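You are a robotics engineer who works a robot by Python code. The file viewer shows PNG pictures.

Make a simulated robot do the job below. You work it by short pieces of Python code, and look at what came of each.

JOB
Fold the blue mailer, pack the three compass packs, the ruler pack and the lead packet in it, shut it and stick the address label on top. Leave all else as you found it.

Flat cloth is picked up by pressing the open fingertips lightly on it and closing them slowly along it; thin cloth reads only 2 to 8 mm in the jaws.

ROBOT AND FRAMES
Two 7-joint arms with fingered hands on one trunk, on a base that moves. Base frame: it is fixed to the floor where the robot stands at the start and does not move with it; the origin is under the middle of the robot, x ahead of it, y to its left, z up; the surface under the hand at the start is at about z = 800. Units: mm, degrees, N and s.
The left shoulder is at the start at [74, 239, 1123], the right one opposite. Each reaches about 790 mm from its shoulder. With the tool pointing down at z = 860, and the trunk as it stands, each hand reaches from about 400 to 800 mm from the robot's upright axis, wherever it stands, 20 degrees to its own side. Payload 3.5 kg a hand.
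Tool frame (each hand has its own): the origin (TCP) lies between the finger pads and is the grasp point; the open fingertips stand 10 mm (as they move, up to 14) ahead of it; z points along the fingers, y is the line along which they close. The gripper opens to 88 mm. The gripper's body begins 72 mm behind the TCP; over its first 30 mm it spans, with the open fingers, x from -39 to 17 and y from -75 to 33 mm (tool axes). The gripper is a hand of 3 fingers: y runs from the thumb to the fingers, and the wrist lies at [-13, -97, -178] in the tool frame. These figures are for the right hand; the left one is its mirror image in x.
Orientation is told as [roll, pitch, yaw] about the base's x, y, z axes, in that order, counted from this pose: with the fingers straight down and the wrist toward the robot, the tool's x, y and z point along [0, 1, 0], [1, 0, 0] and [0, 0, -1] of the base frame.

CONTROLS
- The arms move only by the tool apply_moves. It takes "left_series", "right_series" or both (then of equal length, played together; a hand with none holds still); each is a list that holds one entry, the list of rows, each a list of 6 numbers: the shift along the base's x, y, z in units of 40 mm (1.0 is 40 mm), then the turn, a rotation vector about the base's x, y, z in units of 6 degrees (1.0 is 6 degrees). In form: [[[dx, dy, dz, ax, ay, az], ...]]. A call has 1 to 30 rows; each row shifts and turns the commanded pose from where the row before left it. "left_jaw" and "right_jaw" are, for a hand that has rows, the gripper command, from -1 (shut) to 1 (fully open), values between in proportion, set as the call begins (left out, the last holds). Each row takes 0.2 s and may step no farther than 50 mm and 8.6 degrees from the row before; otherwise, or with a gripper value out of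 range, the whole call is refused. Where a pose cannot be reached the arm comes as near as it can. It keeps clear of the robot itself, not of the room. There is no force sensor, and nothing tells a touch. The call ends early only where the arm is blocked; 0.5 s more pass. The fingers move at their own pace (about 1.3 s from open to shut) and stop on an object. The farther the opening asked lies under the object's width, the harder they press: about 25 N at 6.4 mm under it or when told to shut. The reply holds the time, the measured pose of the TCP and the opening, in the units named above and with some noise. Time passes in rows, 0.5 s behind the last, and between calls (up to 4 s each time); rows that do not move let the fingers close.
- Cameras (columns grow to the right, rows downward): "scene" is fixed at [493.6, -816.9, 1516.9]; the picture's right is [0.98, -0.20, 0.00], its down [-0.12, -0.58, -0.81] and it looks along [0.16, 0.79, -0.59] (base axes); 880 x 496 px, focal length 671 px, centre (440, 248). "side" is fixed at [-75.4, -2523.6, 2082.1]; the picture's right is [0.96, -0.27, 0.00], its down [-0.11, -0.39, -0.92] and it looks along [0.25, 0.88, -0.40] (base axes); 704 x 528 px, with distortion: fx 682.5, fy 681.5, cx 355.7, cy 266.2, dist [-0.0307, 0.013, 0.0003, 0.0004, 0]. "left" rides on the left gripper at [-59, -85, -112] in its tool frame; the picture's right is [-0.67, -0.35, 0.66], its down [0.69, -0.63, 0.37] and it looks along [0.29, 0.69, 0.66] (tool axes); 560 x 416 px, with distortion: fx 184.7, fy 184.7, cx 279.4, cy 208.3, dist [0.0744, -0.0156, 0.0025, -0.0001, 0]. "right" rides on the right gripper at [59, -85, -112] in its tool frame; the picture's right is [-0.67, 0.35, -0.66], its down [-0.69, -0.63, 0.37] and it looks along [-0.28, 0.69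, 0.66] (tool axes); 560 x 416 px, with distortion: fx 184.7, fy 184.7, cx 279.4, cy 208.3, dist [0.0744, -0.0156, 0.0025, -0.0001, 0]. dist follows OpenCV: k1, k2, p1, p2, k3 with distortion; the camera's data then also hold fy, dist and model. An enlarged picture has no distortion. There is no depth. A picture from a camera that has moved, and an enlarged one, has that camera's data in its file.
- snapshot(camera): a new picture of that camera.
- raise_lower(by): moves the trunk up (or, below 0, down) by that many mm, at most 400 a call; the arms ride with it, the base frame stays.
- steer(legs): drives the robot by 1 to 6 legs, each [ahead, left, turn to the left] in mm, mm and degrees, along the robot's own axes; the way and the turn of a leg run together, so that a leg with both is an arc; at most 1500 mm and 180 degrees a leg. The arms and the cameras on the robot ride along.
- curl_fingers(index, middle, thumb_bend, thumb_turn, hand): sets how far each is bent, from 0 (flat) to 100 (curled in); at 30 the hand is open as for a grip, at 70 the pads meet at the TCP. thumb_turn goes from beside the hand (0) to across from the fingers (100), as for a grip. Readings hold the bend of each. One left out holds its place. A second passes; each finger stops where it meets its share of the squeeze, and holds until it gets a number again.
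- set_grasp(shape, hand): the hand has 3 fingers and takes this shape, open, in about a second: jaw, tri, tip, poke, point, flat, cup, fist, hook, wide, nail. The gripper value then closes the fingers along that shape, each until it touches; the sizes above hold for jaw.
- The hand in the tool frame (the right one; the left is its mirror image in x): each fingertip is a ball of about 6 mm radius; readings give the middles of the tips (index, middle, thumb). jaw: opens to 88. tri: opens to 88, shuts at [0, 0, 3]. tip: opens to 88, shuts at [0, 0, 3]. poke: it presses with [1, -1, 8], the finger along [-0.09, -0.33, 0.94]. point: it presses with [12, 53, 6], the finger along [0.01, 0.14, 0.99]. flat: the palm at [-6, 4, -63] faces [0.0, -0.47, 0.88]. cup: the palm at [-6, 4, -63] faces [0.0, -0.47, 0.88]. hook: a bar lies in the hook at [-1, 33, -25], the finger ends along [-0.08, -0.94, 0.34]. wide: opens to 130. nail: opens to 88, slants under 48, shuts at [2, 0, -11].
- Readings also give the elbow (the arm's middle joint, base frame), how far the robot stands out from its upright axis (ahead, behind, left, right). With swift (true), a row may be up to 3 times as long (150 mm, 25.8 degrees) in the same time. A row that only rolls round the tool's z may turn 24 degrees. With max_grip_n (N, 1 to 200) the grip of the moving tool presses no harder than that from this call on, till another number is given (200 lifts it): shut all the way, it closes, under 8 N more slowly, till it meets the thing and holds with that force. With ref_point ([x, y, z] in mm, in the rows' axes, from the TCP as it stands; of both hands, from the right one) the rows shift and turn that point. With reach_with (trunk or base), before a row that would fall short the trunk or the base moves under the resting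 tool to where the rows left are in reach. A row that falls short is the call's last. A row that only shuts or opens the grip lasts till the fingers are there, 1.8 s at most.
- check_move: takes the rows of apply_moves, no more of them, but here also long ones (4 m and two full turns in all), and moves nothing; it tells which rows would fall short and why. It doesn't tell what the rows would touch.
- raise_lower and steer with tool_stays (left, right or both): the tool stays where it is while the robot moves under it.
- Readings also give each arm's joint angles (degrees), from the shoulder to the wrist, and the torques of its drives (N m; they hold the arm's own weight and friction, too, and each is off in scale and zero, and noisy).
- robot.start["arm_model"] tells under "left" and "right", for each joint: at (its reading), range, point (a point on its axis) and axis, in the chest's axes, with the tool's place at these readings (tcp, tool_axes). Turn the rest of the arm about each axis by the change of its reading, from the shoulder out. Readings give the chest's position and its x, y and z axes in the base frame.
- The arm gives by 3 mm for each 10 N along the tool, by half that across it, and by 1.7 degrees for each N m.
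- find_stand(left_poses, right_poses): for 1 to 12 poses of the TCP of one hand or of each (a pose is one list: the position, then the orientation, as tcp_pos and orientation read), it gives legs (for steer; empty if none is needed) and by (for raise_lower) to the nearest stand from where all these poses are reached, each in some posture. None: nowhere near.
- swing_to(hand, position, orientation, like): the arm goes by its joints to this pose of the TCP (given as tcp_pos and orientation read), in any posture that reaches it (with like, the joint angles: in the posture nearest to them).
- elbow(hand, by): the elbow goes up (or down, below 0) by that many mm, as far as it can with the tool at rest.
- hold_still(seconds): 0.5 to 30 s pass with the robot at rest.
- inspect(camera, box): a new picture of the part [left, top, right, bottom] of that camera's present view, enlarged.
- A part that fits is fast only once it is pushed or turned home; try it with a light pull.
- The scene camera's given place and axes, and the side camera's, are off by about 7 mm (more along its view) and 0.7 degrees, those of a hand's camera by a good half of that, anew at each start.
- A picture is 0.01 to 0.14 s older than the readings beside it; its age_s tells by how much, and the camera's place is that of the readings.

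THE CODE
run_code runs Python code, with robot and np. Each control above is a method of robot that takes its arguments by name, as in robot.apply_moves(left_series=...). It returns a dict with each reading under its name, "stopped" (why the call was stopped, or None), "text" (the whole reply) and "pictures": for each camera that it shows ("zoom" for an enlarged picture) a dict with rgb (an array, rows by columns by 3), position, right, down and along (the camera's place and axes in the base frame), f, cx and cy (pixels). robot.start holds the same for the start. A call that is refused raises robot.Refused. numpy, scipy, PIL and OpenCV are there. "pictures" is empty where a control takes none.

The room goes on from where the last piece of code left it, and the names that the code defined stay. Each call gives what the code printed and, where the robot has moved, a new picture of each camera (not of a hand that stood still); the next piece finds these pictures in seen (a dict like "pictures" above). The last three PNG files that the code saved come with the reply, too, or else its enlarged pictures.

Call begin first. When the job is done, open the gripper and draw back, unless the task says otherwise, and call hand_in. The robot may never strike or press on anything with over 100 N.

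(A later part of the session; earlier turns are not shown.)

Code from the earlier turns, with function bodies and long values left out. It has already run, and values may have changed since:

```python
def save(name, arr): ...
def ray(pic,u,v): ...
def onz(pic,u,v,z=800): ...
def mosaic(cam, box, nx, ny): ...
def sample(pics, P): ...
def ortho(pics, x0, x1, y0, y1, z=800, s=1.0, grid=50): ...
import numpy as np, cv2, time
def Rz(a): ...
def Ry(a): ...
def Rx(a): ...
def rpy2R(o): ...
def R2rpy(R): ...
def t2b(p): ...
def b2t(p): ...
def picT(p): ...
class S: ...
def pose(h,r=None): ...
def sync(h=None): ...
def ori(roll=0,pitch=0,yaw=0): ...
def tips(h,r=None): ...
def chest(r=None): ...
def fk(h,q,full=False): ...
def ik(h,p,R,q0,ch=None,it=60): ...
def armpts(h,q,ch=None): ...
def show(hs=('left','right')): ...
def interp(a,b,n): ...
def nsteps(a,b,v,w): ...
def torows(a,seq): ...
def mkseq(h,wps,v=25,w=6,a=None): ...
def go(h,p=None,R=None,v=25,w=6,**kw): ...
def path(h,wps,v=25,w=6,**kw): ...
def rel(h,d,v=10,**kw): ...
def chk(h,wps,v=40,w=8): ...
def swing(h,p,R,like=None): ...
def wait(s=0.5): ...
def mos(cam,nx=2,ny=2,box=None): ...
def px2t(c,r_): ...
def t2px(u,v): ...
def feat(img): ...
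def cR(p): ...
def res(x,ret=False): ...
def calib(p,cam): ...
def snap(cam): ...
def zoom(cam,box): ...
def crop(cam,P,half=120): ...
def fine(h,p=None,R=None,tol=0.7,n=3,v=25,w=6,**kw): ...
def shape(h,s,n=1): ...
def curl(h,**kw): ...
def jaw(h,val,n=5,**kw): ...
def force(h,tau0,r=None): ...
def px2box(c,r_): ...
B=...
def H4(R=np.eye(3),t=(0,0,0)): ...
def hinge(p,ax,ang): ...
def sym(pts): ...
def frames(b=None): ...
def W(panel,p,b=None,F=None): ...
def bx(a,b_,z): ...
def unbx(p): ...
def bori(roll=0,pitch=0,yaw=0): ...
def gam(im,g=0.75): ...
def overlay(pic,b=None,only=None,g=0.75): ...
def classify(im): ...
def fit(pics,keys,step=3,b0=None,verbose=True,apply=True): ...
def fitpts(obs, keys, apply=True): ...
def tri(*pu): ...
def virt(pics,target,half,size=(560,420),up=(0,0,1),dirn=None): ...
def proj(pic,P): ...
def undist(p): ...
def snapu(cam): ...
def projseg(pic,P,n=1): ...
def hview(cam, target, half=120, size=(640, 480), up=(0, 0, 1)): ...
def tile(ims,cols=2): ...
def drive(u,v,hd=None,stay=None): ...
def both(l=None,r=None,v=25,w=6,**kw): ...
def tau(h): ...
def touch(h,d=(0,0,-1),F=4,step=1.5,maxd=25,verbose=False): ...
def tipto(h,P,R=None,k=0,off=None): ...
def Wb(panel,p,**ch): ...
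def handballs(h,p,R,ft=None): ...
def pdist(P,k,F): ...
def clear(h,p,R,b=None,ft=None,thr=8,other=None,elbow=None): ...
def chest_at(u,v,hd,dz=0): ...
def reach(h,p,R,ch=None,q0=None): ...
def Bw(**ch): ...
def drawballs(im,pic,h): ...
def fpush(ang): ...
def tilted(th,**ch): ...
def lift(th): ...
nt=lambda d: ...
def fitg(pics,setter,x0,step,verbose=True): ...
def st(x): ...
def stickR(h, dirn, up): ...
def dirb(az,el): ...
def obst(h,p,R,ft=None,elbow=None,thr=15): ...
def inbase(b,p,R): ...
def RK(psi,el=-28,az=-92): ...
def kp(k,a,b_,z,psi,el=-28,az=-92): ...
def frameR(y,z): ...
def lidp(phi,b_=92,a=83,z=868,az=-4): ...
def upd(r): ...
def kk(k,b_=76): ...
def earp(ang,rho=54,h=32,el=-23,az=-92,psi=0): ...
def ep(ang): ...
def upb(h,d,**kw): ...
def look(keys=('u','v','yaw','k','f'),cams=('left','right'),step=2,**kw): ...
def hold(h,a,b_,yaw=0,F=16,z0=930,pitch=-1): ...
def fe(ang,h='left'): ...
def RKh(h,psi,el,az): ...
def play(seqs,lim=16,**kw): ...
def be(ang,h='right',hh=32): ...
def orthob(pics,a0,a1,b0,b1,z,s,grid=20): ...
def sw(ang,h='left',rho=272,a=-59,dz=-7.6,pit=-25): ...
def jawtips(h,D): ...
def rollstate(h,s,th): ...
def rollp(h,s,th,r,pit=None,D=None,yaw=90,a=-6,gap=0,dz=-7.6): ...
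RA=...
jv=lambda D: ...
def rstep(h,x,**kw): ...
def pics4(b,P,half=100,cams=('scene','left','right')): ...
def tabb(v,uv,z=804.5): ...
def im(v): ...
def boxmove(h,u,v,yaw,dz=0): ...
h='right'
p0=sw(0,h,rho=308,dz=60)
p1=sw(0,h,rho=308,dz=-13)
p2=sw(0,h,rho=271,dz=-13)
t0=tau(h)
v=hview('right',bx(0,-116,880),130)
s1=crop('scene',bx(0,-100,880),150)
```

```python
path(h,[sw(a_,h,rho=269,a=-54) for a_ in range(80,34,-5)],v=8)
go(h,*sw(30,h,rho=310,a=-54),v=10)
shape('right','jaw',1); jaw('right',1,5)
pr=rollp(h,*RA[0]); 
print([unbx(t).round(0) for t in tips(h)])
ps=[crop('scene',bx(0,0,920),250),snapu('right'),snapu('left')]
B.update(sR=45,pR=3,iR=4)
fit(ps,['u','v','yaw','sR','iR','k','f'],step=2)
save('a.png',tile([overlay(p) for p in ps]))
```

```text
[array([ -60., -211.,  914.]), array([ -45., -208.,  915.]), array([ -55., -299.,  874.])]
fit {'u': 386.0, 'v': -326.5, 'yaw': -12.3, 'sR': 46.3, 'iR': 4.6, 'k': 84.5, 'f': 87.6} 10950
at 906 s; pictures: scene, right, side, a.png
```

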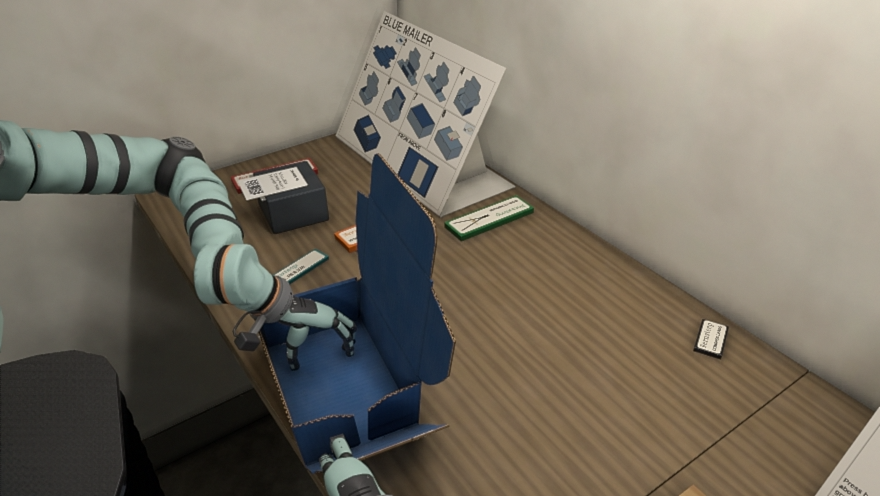

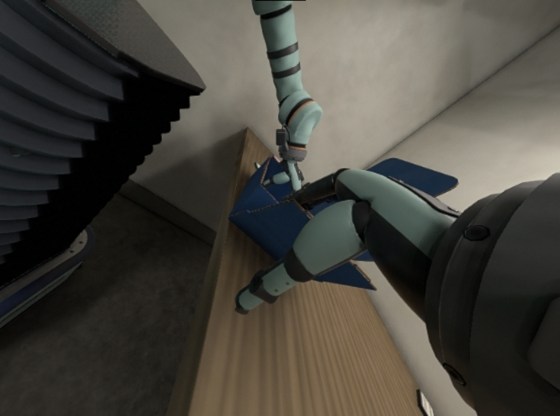

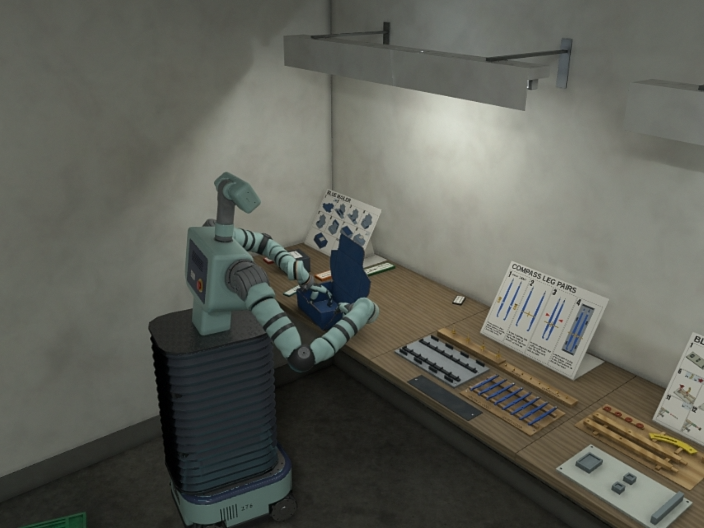

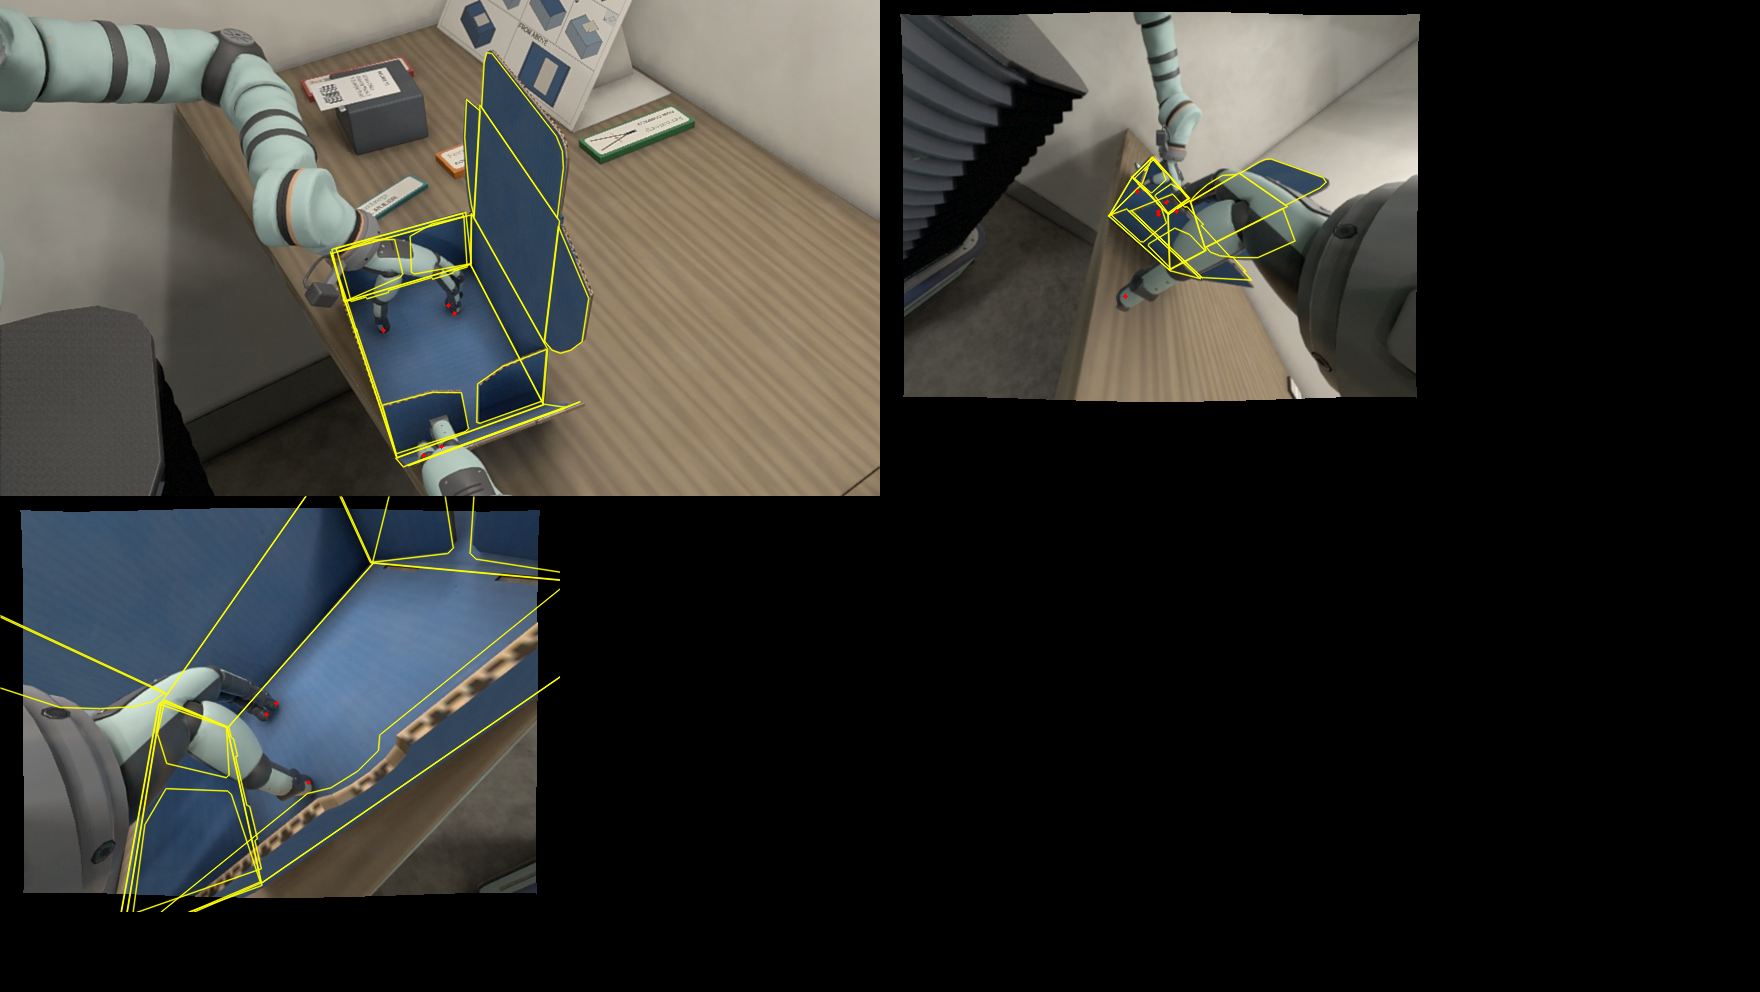

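```python
upb(h,[0,-8,45],v=10); upb(h,[0,-70,0],v=20)
ps=[crop('scene',bx(0,0,920),250),snapu('right')]
fit(ps,['u','v','yaw','sR','iR'],step=2)
save('a.png',tile([overlay(p) for p in ps]))
q0=S.r['right_joint angles']
for x in RA+[(90,78,52,-25,88),(90,85,50,-22,78),(90,92,48,-20,None),(90,110,45,-12,None),(90,130,40,-6,None),(90,150,35,0,None),(90,170,30,0,None)]:
    p,R,D,b=rollp(h,*x); q=reach(h,p,R,q0=q0); q0=q[0]
    ft=[[5,D/2,3],[-9,D/2,3],[0,-D/2,2]]
    print(x,round(D),q[:2],clear(h,p,R,b=b,ft=ft,thr=4,other=S.cmd['left']),obst(h,p,R,elbow=q[2]))
```

```text
fit {'u': 386.9, 'v': -325.6, 'yaw': -12.7, 'sR': 46.1, 'iR': 5.4} 3724
(35, 8, 67, -50, 99, 75) 99 ([13, 35, 10, 88, 148, -96, -53], 0.2) {'idx-iR': -3, 'idxT-iR': -1, 'mid-iR': -3, 'midT-iR': 1} {}
(45, 8, 67, -50, 99, 77) 99 ([15, 36, 9, 92, 148, -95, -50], 0.0) {'idx-iR': -1, 'idxT-iR': -1, 'mid-iR': -1, 'midT-iR': 1} {}
(52, 18, 67, -50, 99, 80) 99 ([17, 36, 6, 94, 147, -93, -47], 0.0) {'idx-iR': 2, 'idxT-iR': -1, 'mid-iR': 2, 'midT-iR': 1} {}
(60, 23, 66, -50, 99, 83) 99 ([20, 35, 3, 95, 146, -92, -45], 0.0) {'idxT-iR': -1, 'midT-iR': 1} {}
(70, 25, 64, -50, 99, 87) 99 ([24, 34, 0, 95, 146, -93, -44], 0.0) {'idxT-iR': 0, 'midT-iR': 0} {}
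(80, 28, 61, -50, 99, 90) 99 ([26, 32, -3, 94, 145, -93, -44], 0.0) {'idxT-iR': 0, 'midT-iR': 0} {}
(90, 30, 58, -48, 99, 90) 99 ([27, 30, -6, 95, 139, -90, -43], 0.0) {'idxT-iR': 0, 'midT-iR': 0} {}
(90, 50, 55, -40, 99, 90) 99 ([30, 32, -10, 98, 131, -88, -38], 0.0) {'idxT-iR': 0, 'midT-iR': 0} {}
(90, 70, 54, -30, 99, 90) 99 ([33, 35, -15, 101, 124, -87, -31], 0.0) {'idxT-iR': 0, 'midT-iR': 0} {}
(90, 78, 52, -25, 88) 88 ([36, 36, -18, 103, 120, -87, -27], 0.0) {'idxT-iR': 0, 'midT-iR': 0} {}
(90, 85, 50, -22, 78) 78 ([37, 37, -20, 103, 118, -87, -24], 0.0) {'idxT-iR': 0, 'midT-iR': 0} {}
(90, 92, 48, -20, None) 65 ([38, 37, -21, 103, 116, -87, -22], 0.3) {'thbT-eFR': -1, 'thbT-sR': 0, 'idxT-iR': 0, 'midT-iR': 0} {}
(90, 110, 45, -12, None) 60 ([42, 38, -26, 104, 112, -90, -16], 0.0) {'thbT-eFR': -3, 'thbT-sR': 0, 'idxT-iR': 0, 'midT-iR': 0} {}
(90, 130, 40, -6, None) 50 ([44, 39, -29, 104, 109, -92, -12], 0.0) {'thbT-eFR': -3, 'thbT-sR': 0, 'idxT-iR': 0, 'midT-iR': 0} {}
(90, 150, 35, 0, None) 38 ([47, 40, -33, 104, 108, -95, -8], 0.0) {'thbT-eFR': -3, 'thbT-sR': 0, 'idxT-iR': 0, 'midT-iR': 0} {}
(90, 170, 30, 0, None) 27 ([47, 41, -32, 104, 108, -95, -9], 0.1) {'thbT-eFR': -3, 'thbT-sR': 0, 'idxT-iR': 0, 'midT-iR': 0} {}
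at 909 s; pictures: scene, right, side, a.png
```

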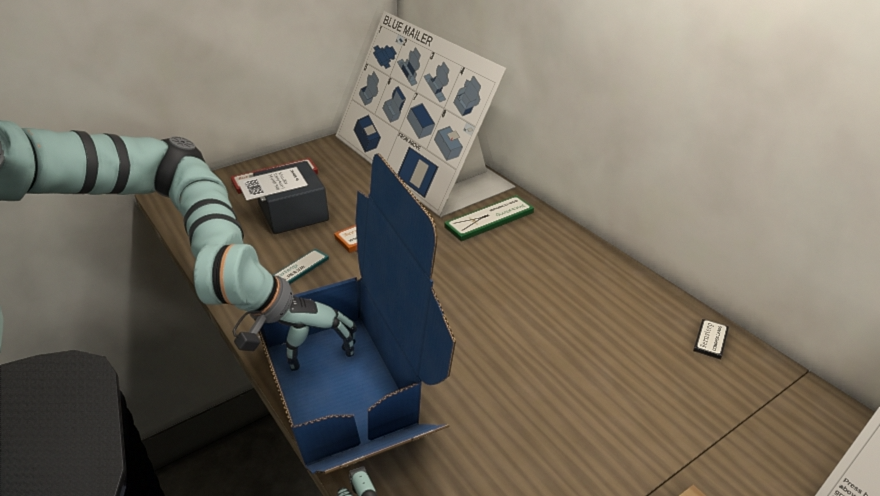

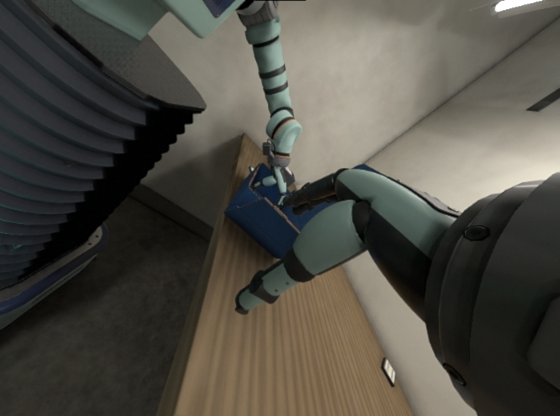

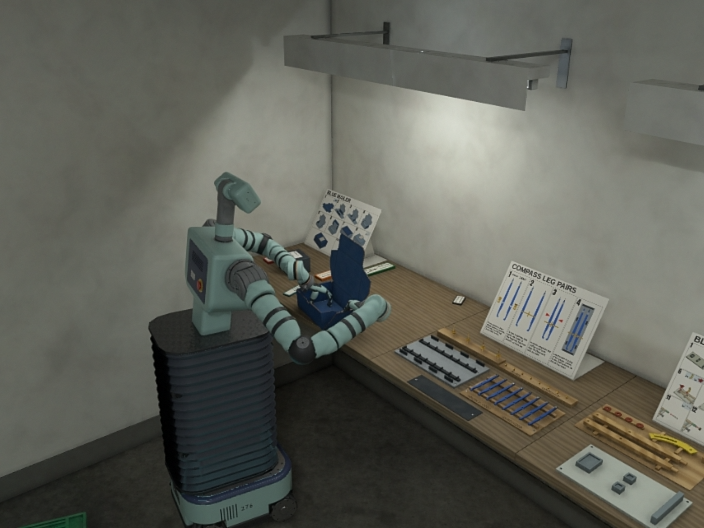

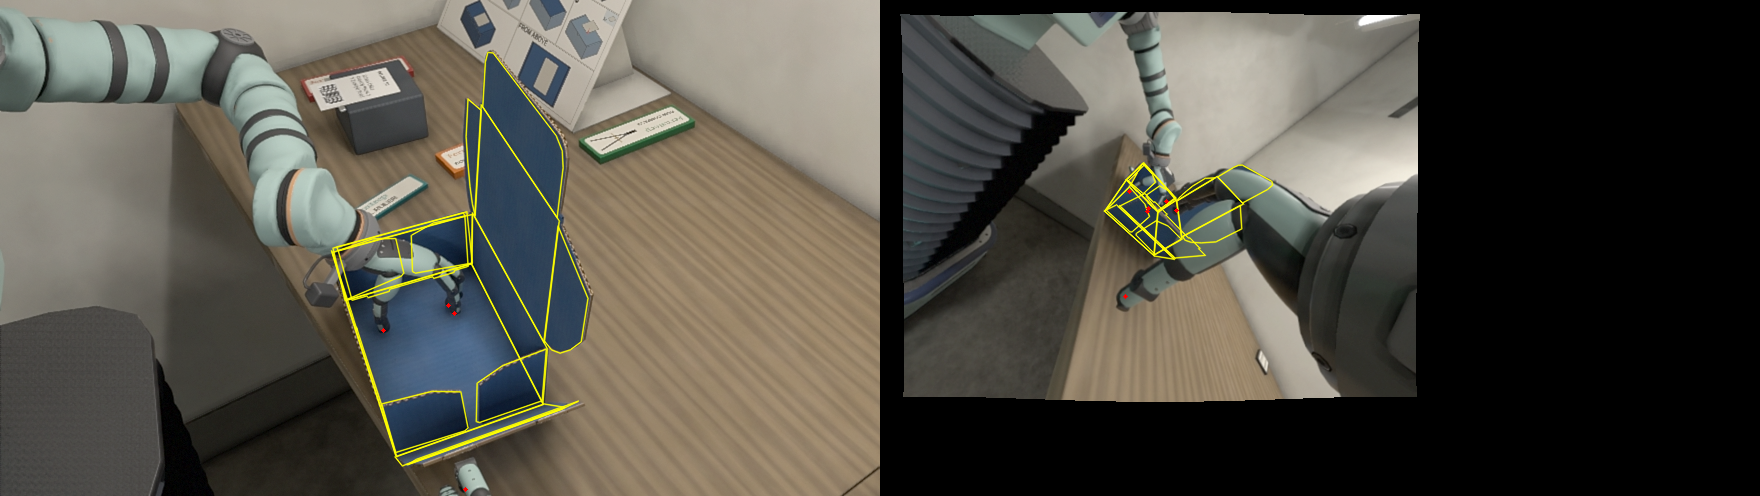

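```python
p,R,D,b=rollp(h,*RA[0]); pre=(p+Rz(B['yaw'])@np.array([0,-25,5]),R)
for x in interp(S.cmd[h],pre,4)+[(p,R)]: print(clear(h,*x,thr=12))
go(h,*pre,v=15,w=4); fine(h,p,R,v=8); t0=tau(h)
for x in RA[1:]: b=rstep(h,x)
save('a.png',tile(pics4(b,bx(0,-100,880),110)))
```

```text
{}
{}
{}
{}
{'thbT-table': 12}
(45, 8, 67, -50, 99, 77) 99 F [ 1.   0.9 -1. ] idx [-222.4  914.7] mid [-224.2  915.1] thb [-285.9  840.5]
(52, 18, 67, -50, 99, 80) 99 F [-0.4 -0.4 -0.4] idx [-196.4  930.4] mid [-197.4  930.9] thb [-260.1  856. ]
(60, 23, 66, -50, 99, 83) 99 F [-0.2 -0.7 -0.3] idx [-171.7  941.4] mid [-172.4  944.3] thb [-236.   869.4]
(70, 25, 64, -50, 99, 87) 99 F [-1.1 -2.1 -0.3] idx [-144.8  949.3] mid [-144.3  947.8] thb [-208.9  874.3]
(80, 28, 61, -50, 99, 90) 99 F [-1.2 -3.4 -0.5] idx [-116.9  949.6] mid [-117.3  949.6] thb [-182.3  875.9]
(90, 30, 58, -48, 99, 90) 99 F [-2.2 -5.1  0.4] idx [-90.6 944.4] mid [-91.2 944.5] thb [-158.4  872.9]
(90, 50, 55, -40, 99, 90) 99 F [-1.8 -3.8  1.4] idx [-75.5 930.8] mid [-75.6 932.6] thb [-152.5  869.3]
(90, 70, 54, -30, 99, 90) 99 F [-2.2 -1.4  1.7] idx [-61.6 914. ] mid [-61.4 915.9] thb [-148.1  866.9]
at 925 s; pictures: scene, right, side, a.png
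```

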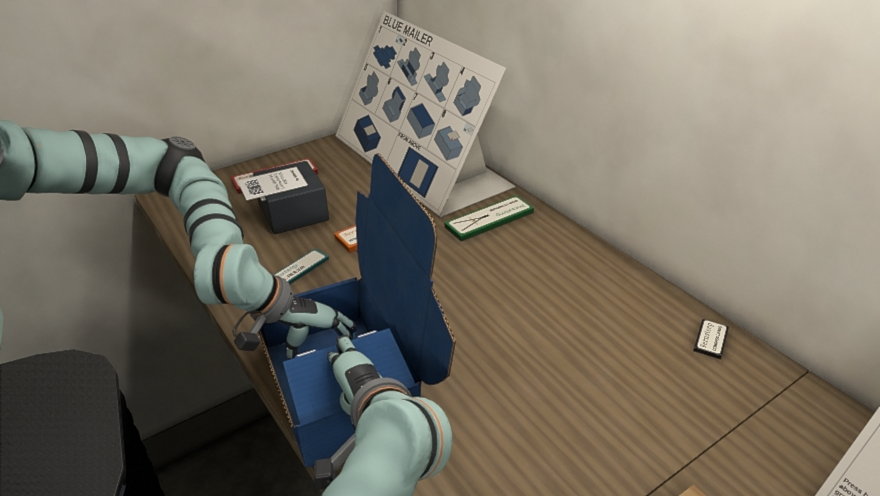

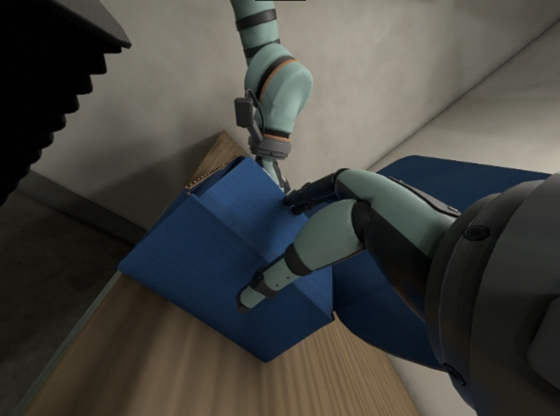

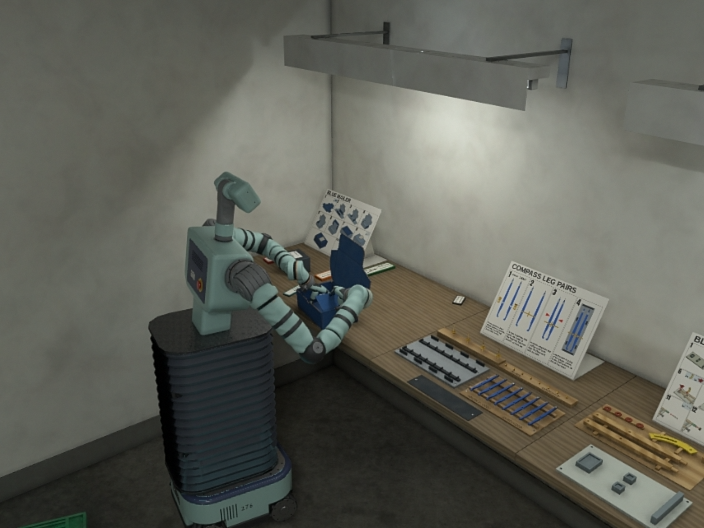

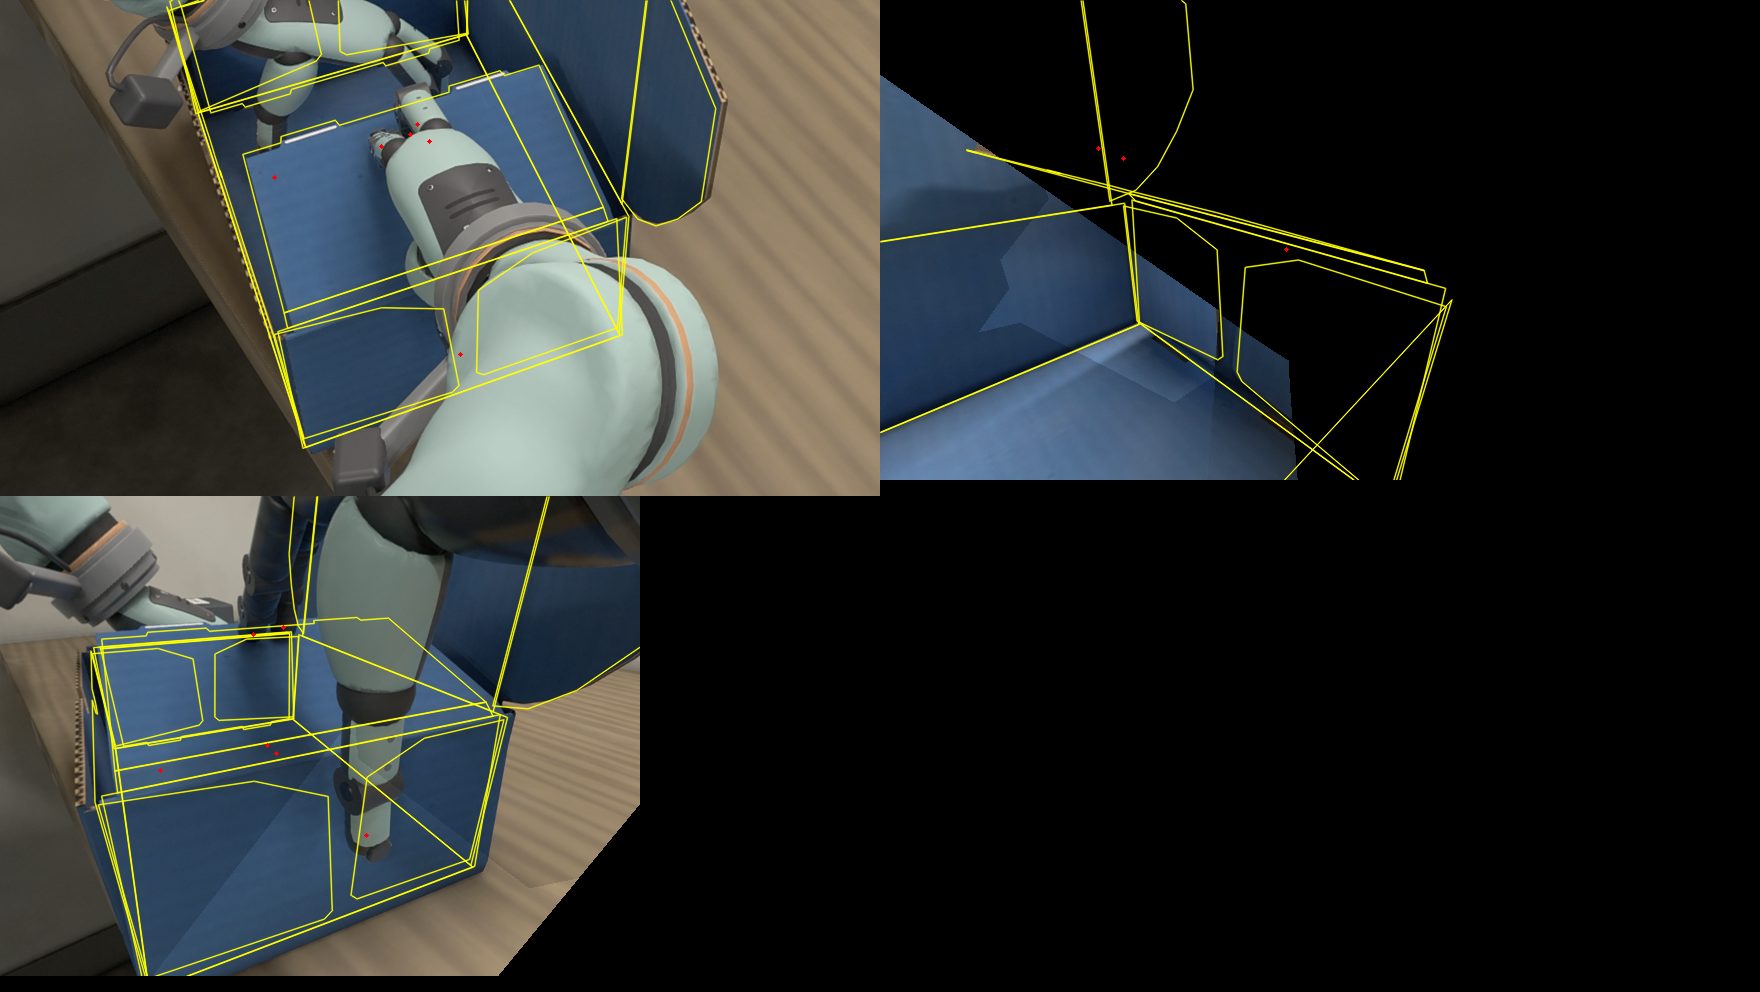

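```python
for x in [(90,78,52,-25,88),(90,85,50,-22,78),(90,92,48,-20,None),(90,101,46,-16,None),(90,110,45,-12,None),(90,120,43,-9,None),(90,130,41,-6,None)]: b=rstep(h,x)
save('a.png',tile(pics4(b,bx(0,-100,860),100)))
```

```text
(90, 78, 52, -25, 88) 88 F [-2.9 -6.  -0.7] idx [-73.4 898.3] mid [-68.  903.3] thb [-129.   874.3]
(90, 85, 50, -22, 78) 78 F [-2.4 -1.9  0.8] idx [-65.7 896.9] mid [-63.4 898.2] thb [-127.9  872.6]
(90, 92, 48, -20, None) 65 F [-5.  -6.6  3.3] idx [-64.4 893.3] mid [-62.7 896. ] thb [-128.5  870.7]
(90, 101, 46, -16, None) 62 F [-4.4 -5.4  3.6] idx [-64.5 887.8] mid [-62.7 890.4] thb [-129.3  870.7]
(90, 110, 45, -12, None) 60 F [-5.1 -8.8  5.6] idx [-70.5 880.3] mid [-67.9 882.3] thb [-126.7  869.4]
(90, 120, 43, -9, None) 56 F [ -4.2 -12.1   9.3] idx [-80.9 874. ] mid [-78.7 873.6] thb [-127.2  866.9]
(90, 130, 41, -6, None) 51 F [-3.2 -3.5  5.3] idx [-75.8 866. ] mid [-73.6 867.4] thb [-125.8  862.6]
at 932 s; pictures: scene, right, side, a.png
```

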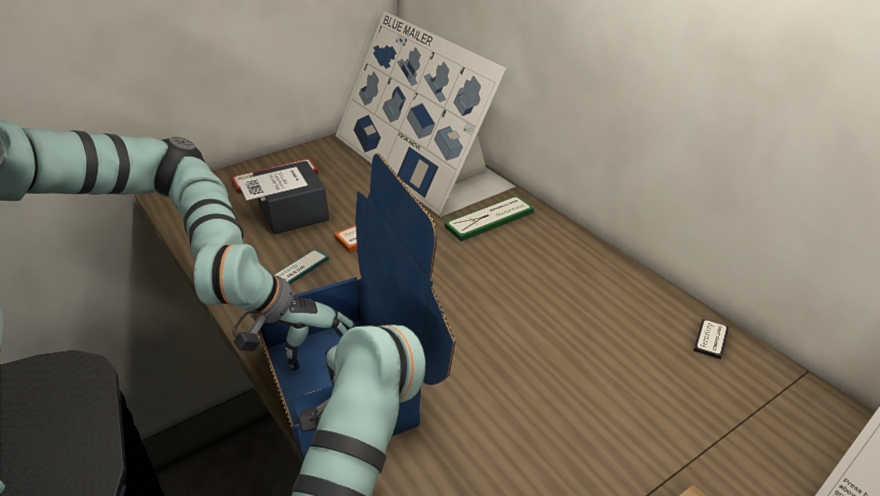

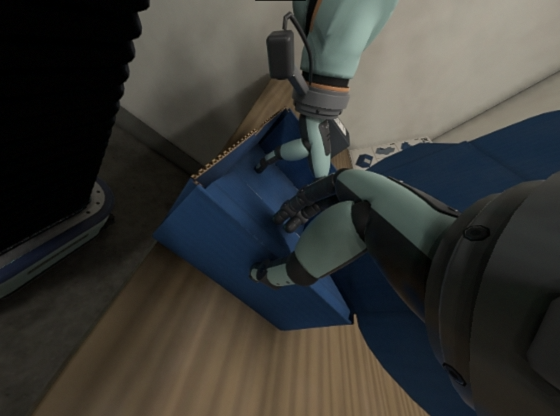

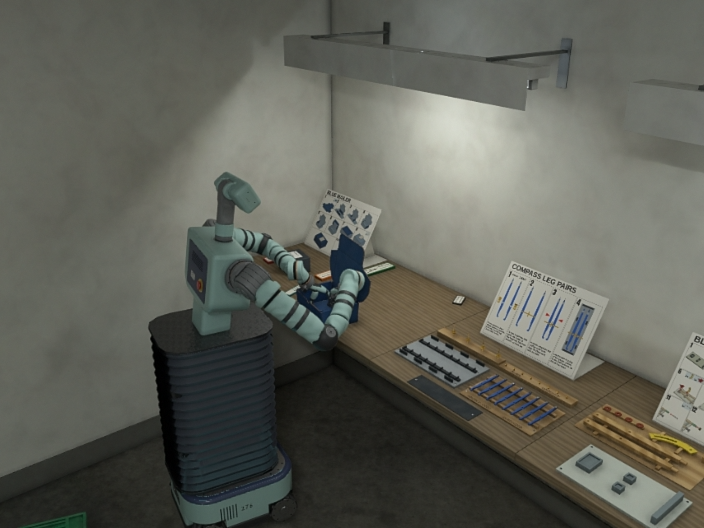

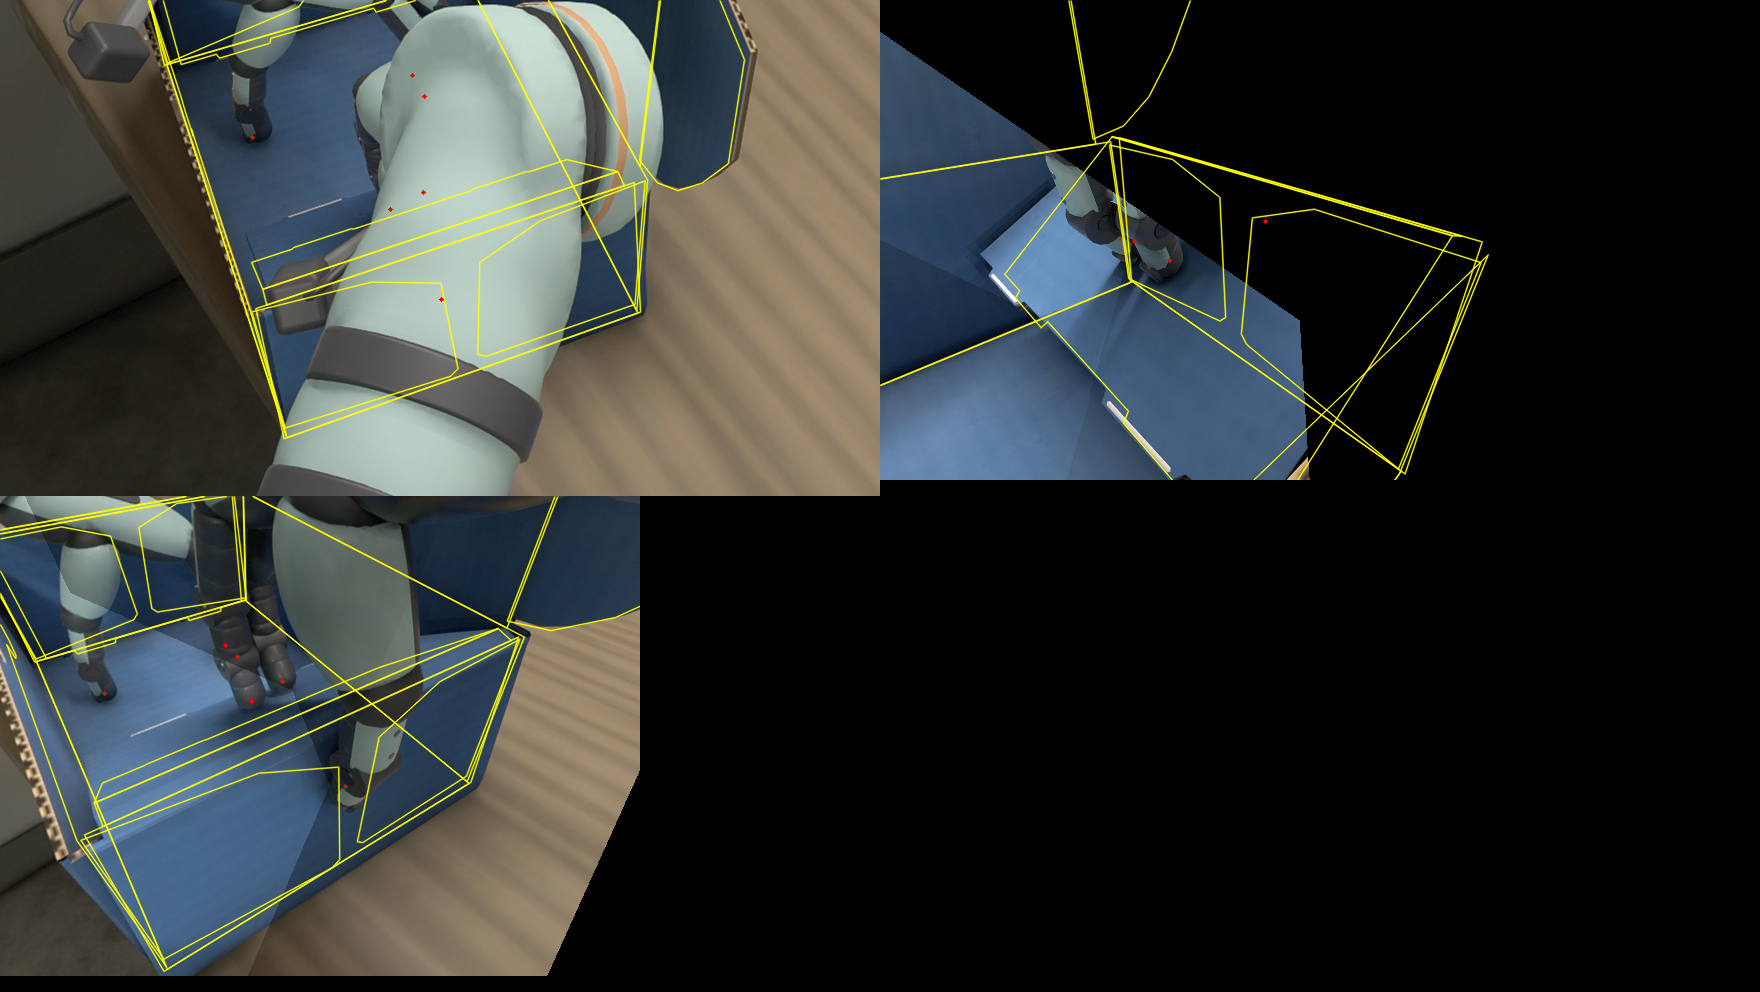

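```python
for x in [(90,140,39,-3,None),(90,150,37,0,None),(90,158,36,0,None),(90,165,35,0,None)]: b=rstep(h,x)
wait(0.5); print(force(h,t0),[unbx(t).round(0) for t in tips(h)])
v1=hview('left',bx(0,-100,815),55,size=(880,600)); save('a.png',gam(v1['rgb']))
```

```text
(90, 140, 39, -3, None) 45 F [-4.9 -5.2  2.8] idx [-83.2 862.9] mid [-80.5 862.5] thb [-128.   860.6]
(90, 150, 37, 0, None) 39 F [-5.7 -8.8  4.1] idx [-94.6 859.3] mid [-91.8 859.2] thb [-128.   858.4]
(90, 158, 36, 0, None) 35 F [-7.3 -8.7  5.9] idx [-95.6 859.7] mid [-92.6 859. ] thb [-127.5  859.1]
(90, 165, 35, 0, None) 31 F [ -5.8 -10.6   6.2] idx [-103.9  856.2] mid [-101.6  857.6] thb [-128.1  857.4]
[-5.2 -3.8  3.7] [array([-13., -96., 855.]), array([  1., -92., 856.]), array([  -6., -129.,  855.])]
at 937 s; pictures: scene, right, side, a.png
```

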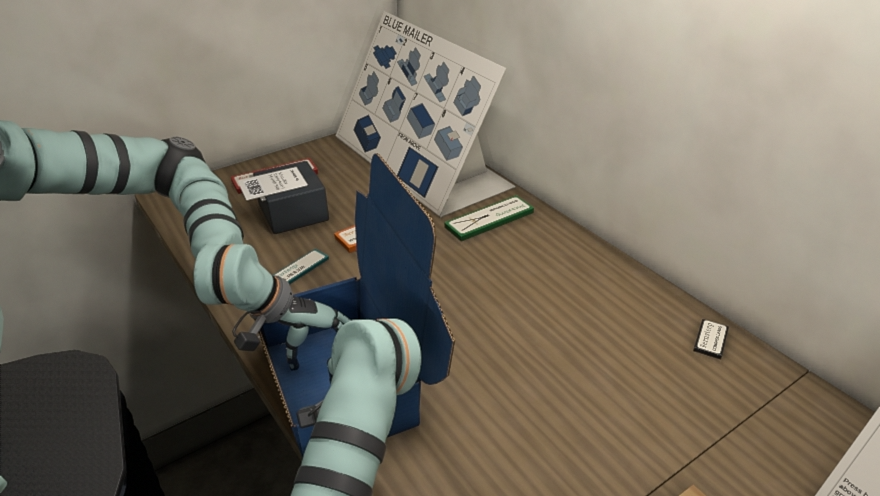

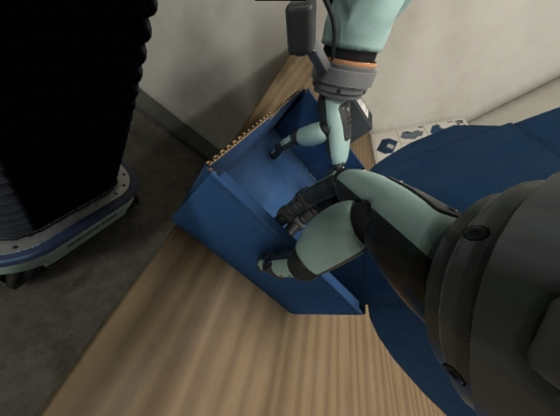

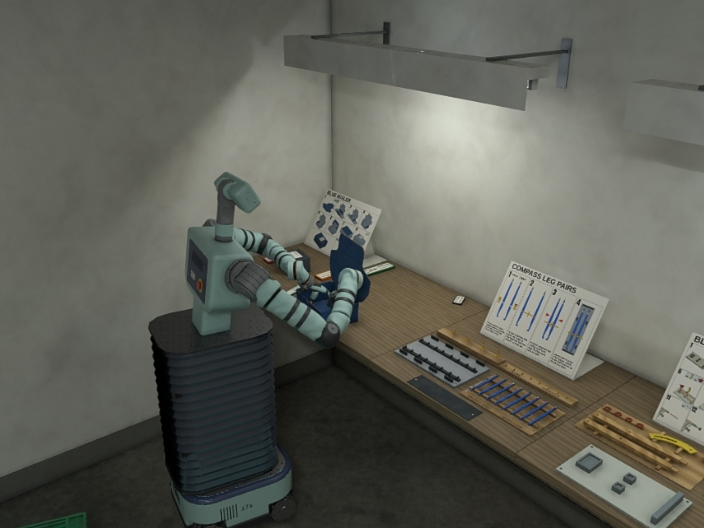

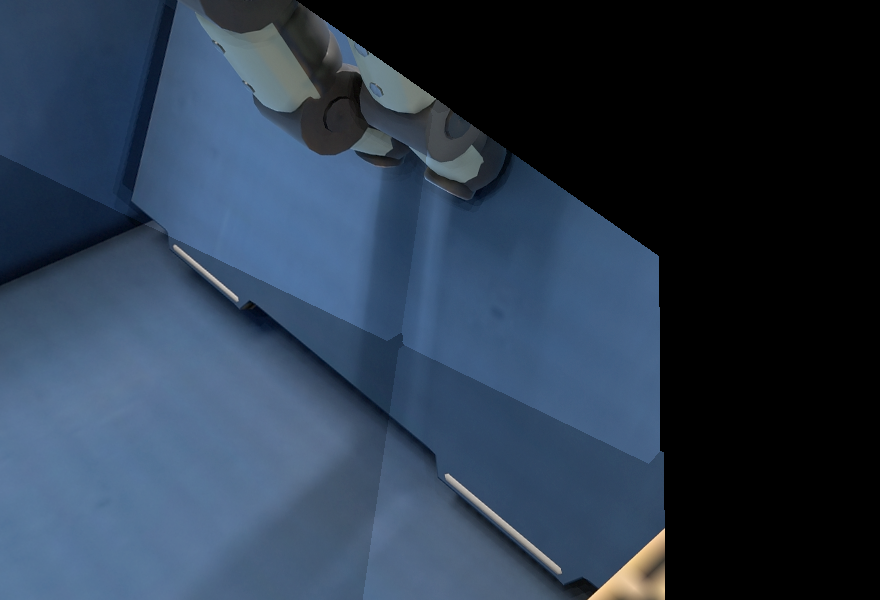

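```python
p=bx(-6,-114.5,853); go(h,p,None,v=4,right_jaw=jv(24)); wait(0.5); print(force(h,t0),[unbx(t).round(0) for t in tips(h)])
t1=tau(h)
rel(h,[0,0,5],v=3); print(force(h,t0),force(h,t1))
jaw(h,-1,7); print(force(h,t0),[unbx(t).round(0) for t in tips(h)],S.r['right_grip_width'])
v1=hview('left',bx(0,-100,815),55,size=(880,600)); save('a.png',gam(v1['rgb']))
```

```text
[-6.3 -2.3  2.7] [array([ -13., -102.,  854.]), array([   2., -101.,  855.]), array([  -6., -128.,  854.])]
[-4.6 -0.8 -7.4] [  1.7   1.5 -10.1]
[-2.8 -0.2 -4. ] [array([  -9., -105.,  856.]), array([   5., -102.,  857.]), array([  -5., -128.,  855.])] 9.1
at 941 s; pictures: scene, right, side, a.png
```

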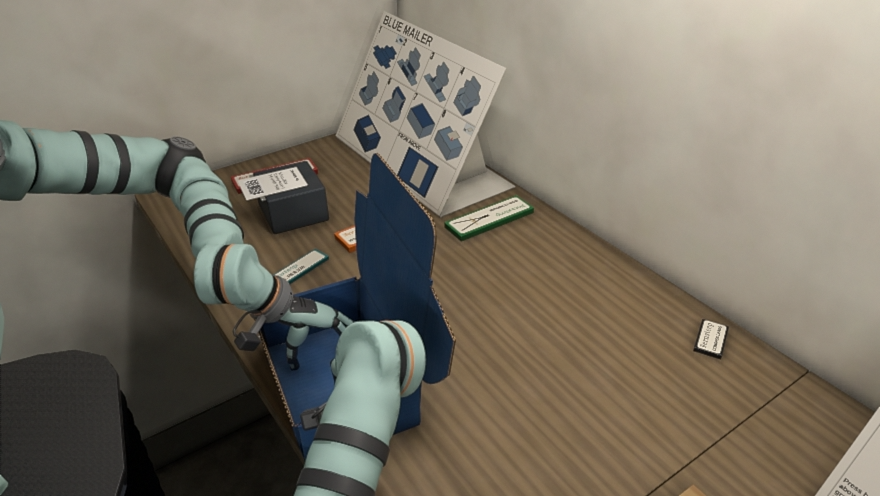

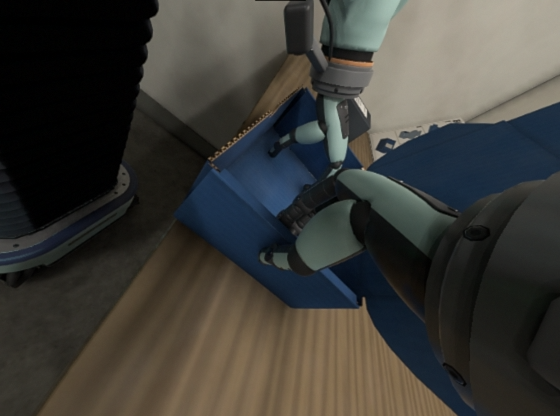

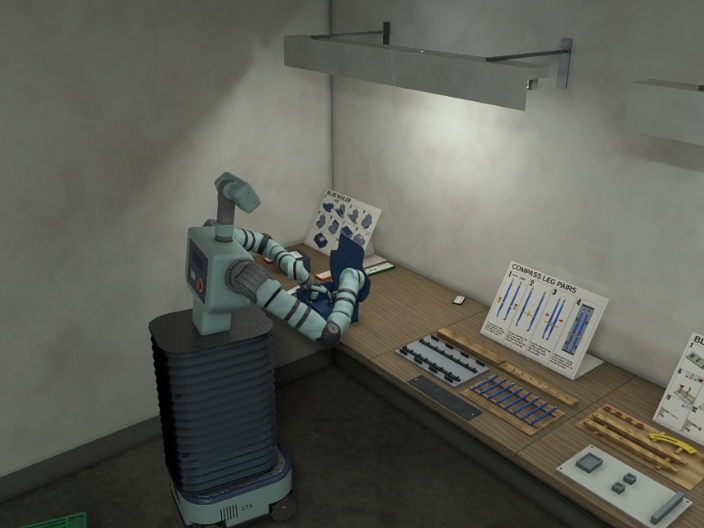

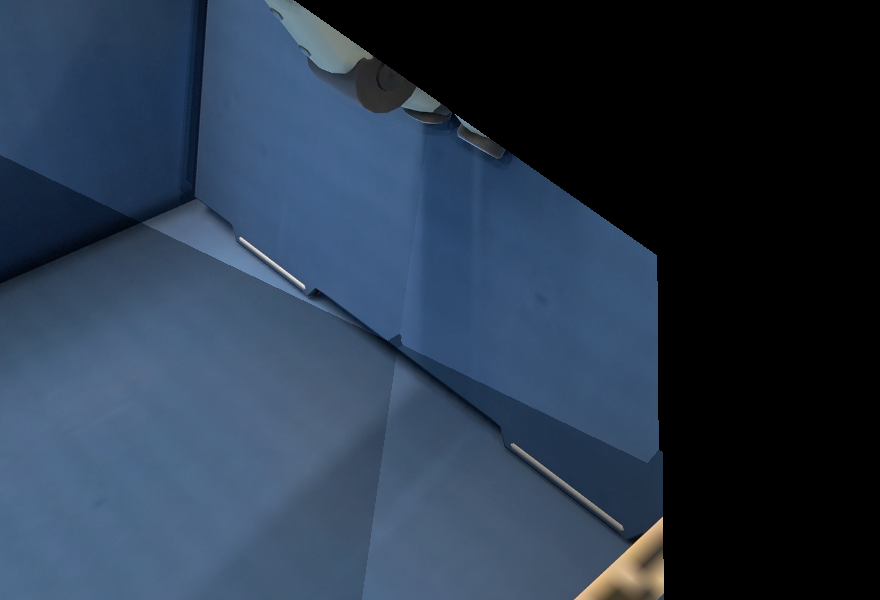

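```python
print(tabb(v1,(568,487)),tabb(v1,(272,264)))
rel(h,[0,0,4],v=2); print(force(h,t0),[unbx(t).round(0) for t in tips(h)],S.r['right_grip_width'])
jaw(h,-1,7,max_grip_n=200); print(force(h,t0),[unbx(t).round(0) for t in tips(h)],S.r['right_grip_width'],S.r['right_bend'])
v1=hview('left',bx(0,-100,815),55,size=(880,600)); save('a.png',gam(v1['rgb']))
```

```text
[-39.6 -92.2 804.5] [ 42.1 -90.1 804.5]
[-3.  -1.4 -8.2] [array([ -10., -105.,  859.]), array([   4., -105.,  860.]), array([  -5., -127.,  859.])] 8.7
[-3.1 -2.  -8. ] [array([ -10., -105.,  859.]), array([   4., -105.,  860.]), array([  -5., -128.,  859.])] 8.6 [70.0, 70.0, 63.0, 100.0]
at 945 s; pictures: scene, side, a.png
```

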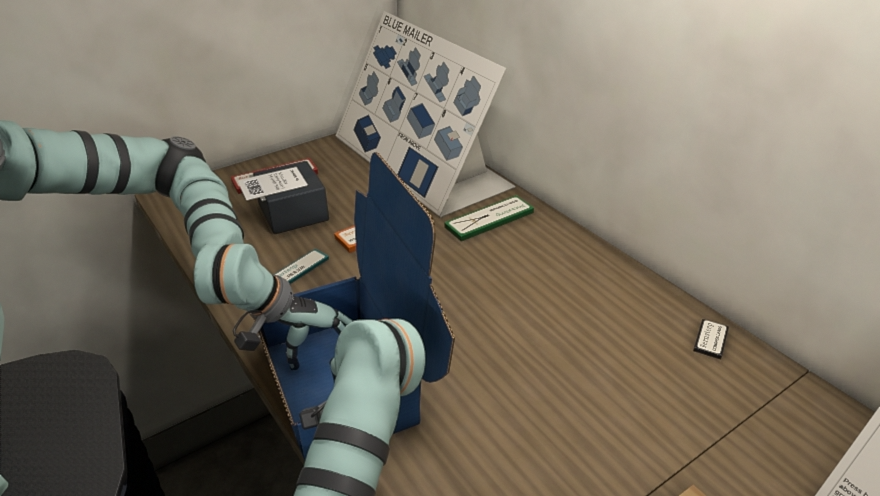

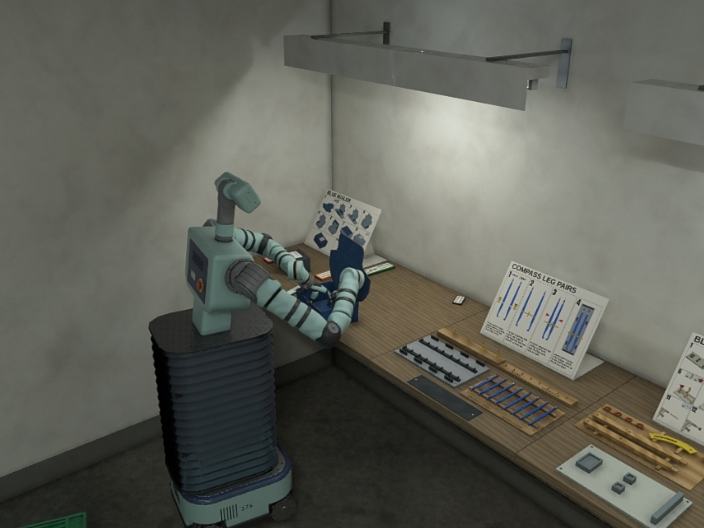

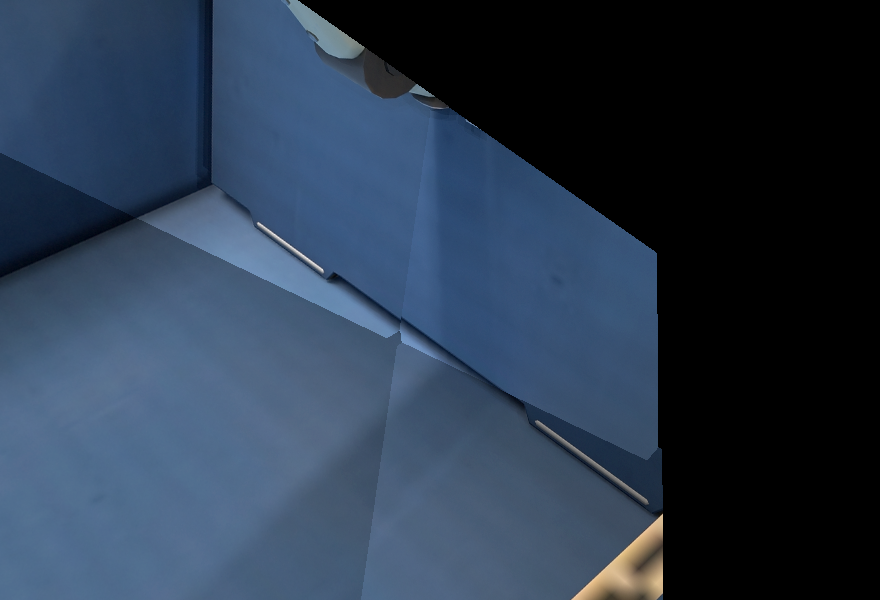

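```python
rel(h,[0,0,-5],v=3)
jaw(h,jv(42),5); print(force(h,t0),[unbx(t).round(0) for t in tips(h)])
p=bx(-6,-109,833); print(clear(h,p,S.cmd[h][1],b=Bw(sR=90,pR=80,iR=88),thr=6))
go(h,p,None,v=5); print(force(h,t0),[unbx(t).round(0) for t in tips(h)])
go(h,bx(-6,-112,833),None,v=1,right_jaw=jv(28)); wait(0.5); print(force(h,t0),[unbx(t).round(0) for t in tips(h)])
go(h,bx(-6,-113,836),None,v=1,right_jaw=-1); wait(1); print(force(h,t0),[unbx(t).round(0) for t in tips(h)],S.r['right_grip_width'],S.r['right_bend'])
v1=hview('left',bx(0,-100,815),55,size=(880,600)); save('a.png',gam(v1['rgb']))
```

```text
[-3.4  0.6 -1.9] [array([-10., -89., 856.]), array([  3., -91., 856.]), array([  -6., -134.,  857.])]
{'thbT-eFR': 5, 'idxT-iR': 4, 'midT-iR': 2}
[-2.6 -0.9 -1.5] [array([-10., -84., 831.]), array([  4., -85., 831.]), array([  -6., -129.,  833.])]
[-3.5 -5.2 -1.2] [array([ -11., -101.,  833.]), array([   3., -100.,  832.]), array([  -6., -129.,  834.])]
[-1.9 -5.5 -6.5] [array([ -13., -109.,  833.]), array([   4., -109.,  834.]), array([  -6., -125.,  833.])] 6.2 [71.0, 71.0, 64.0, 100.0]
at 954 s; pictures: scene, right, side, a.png
```

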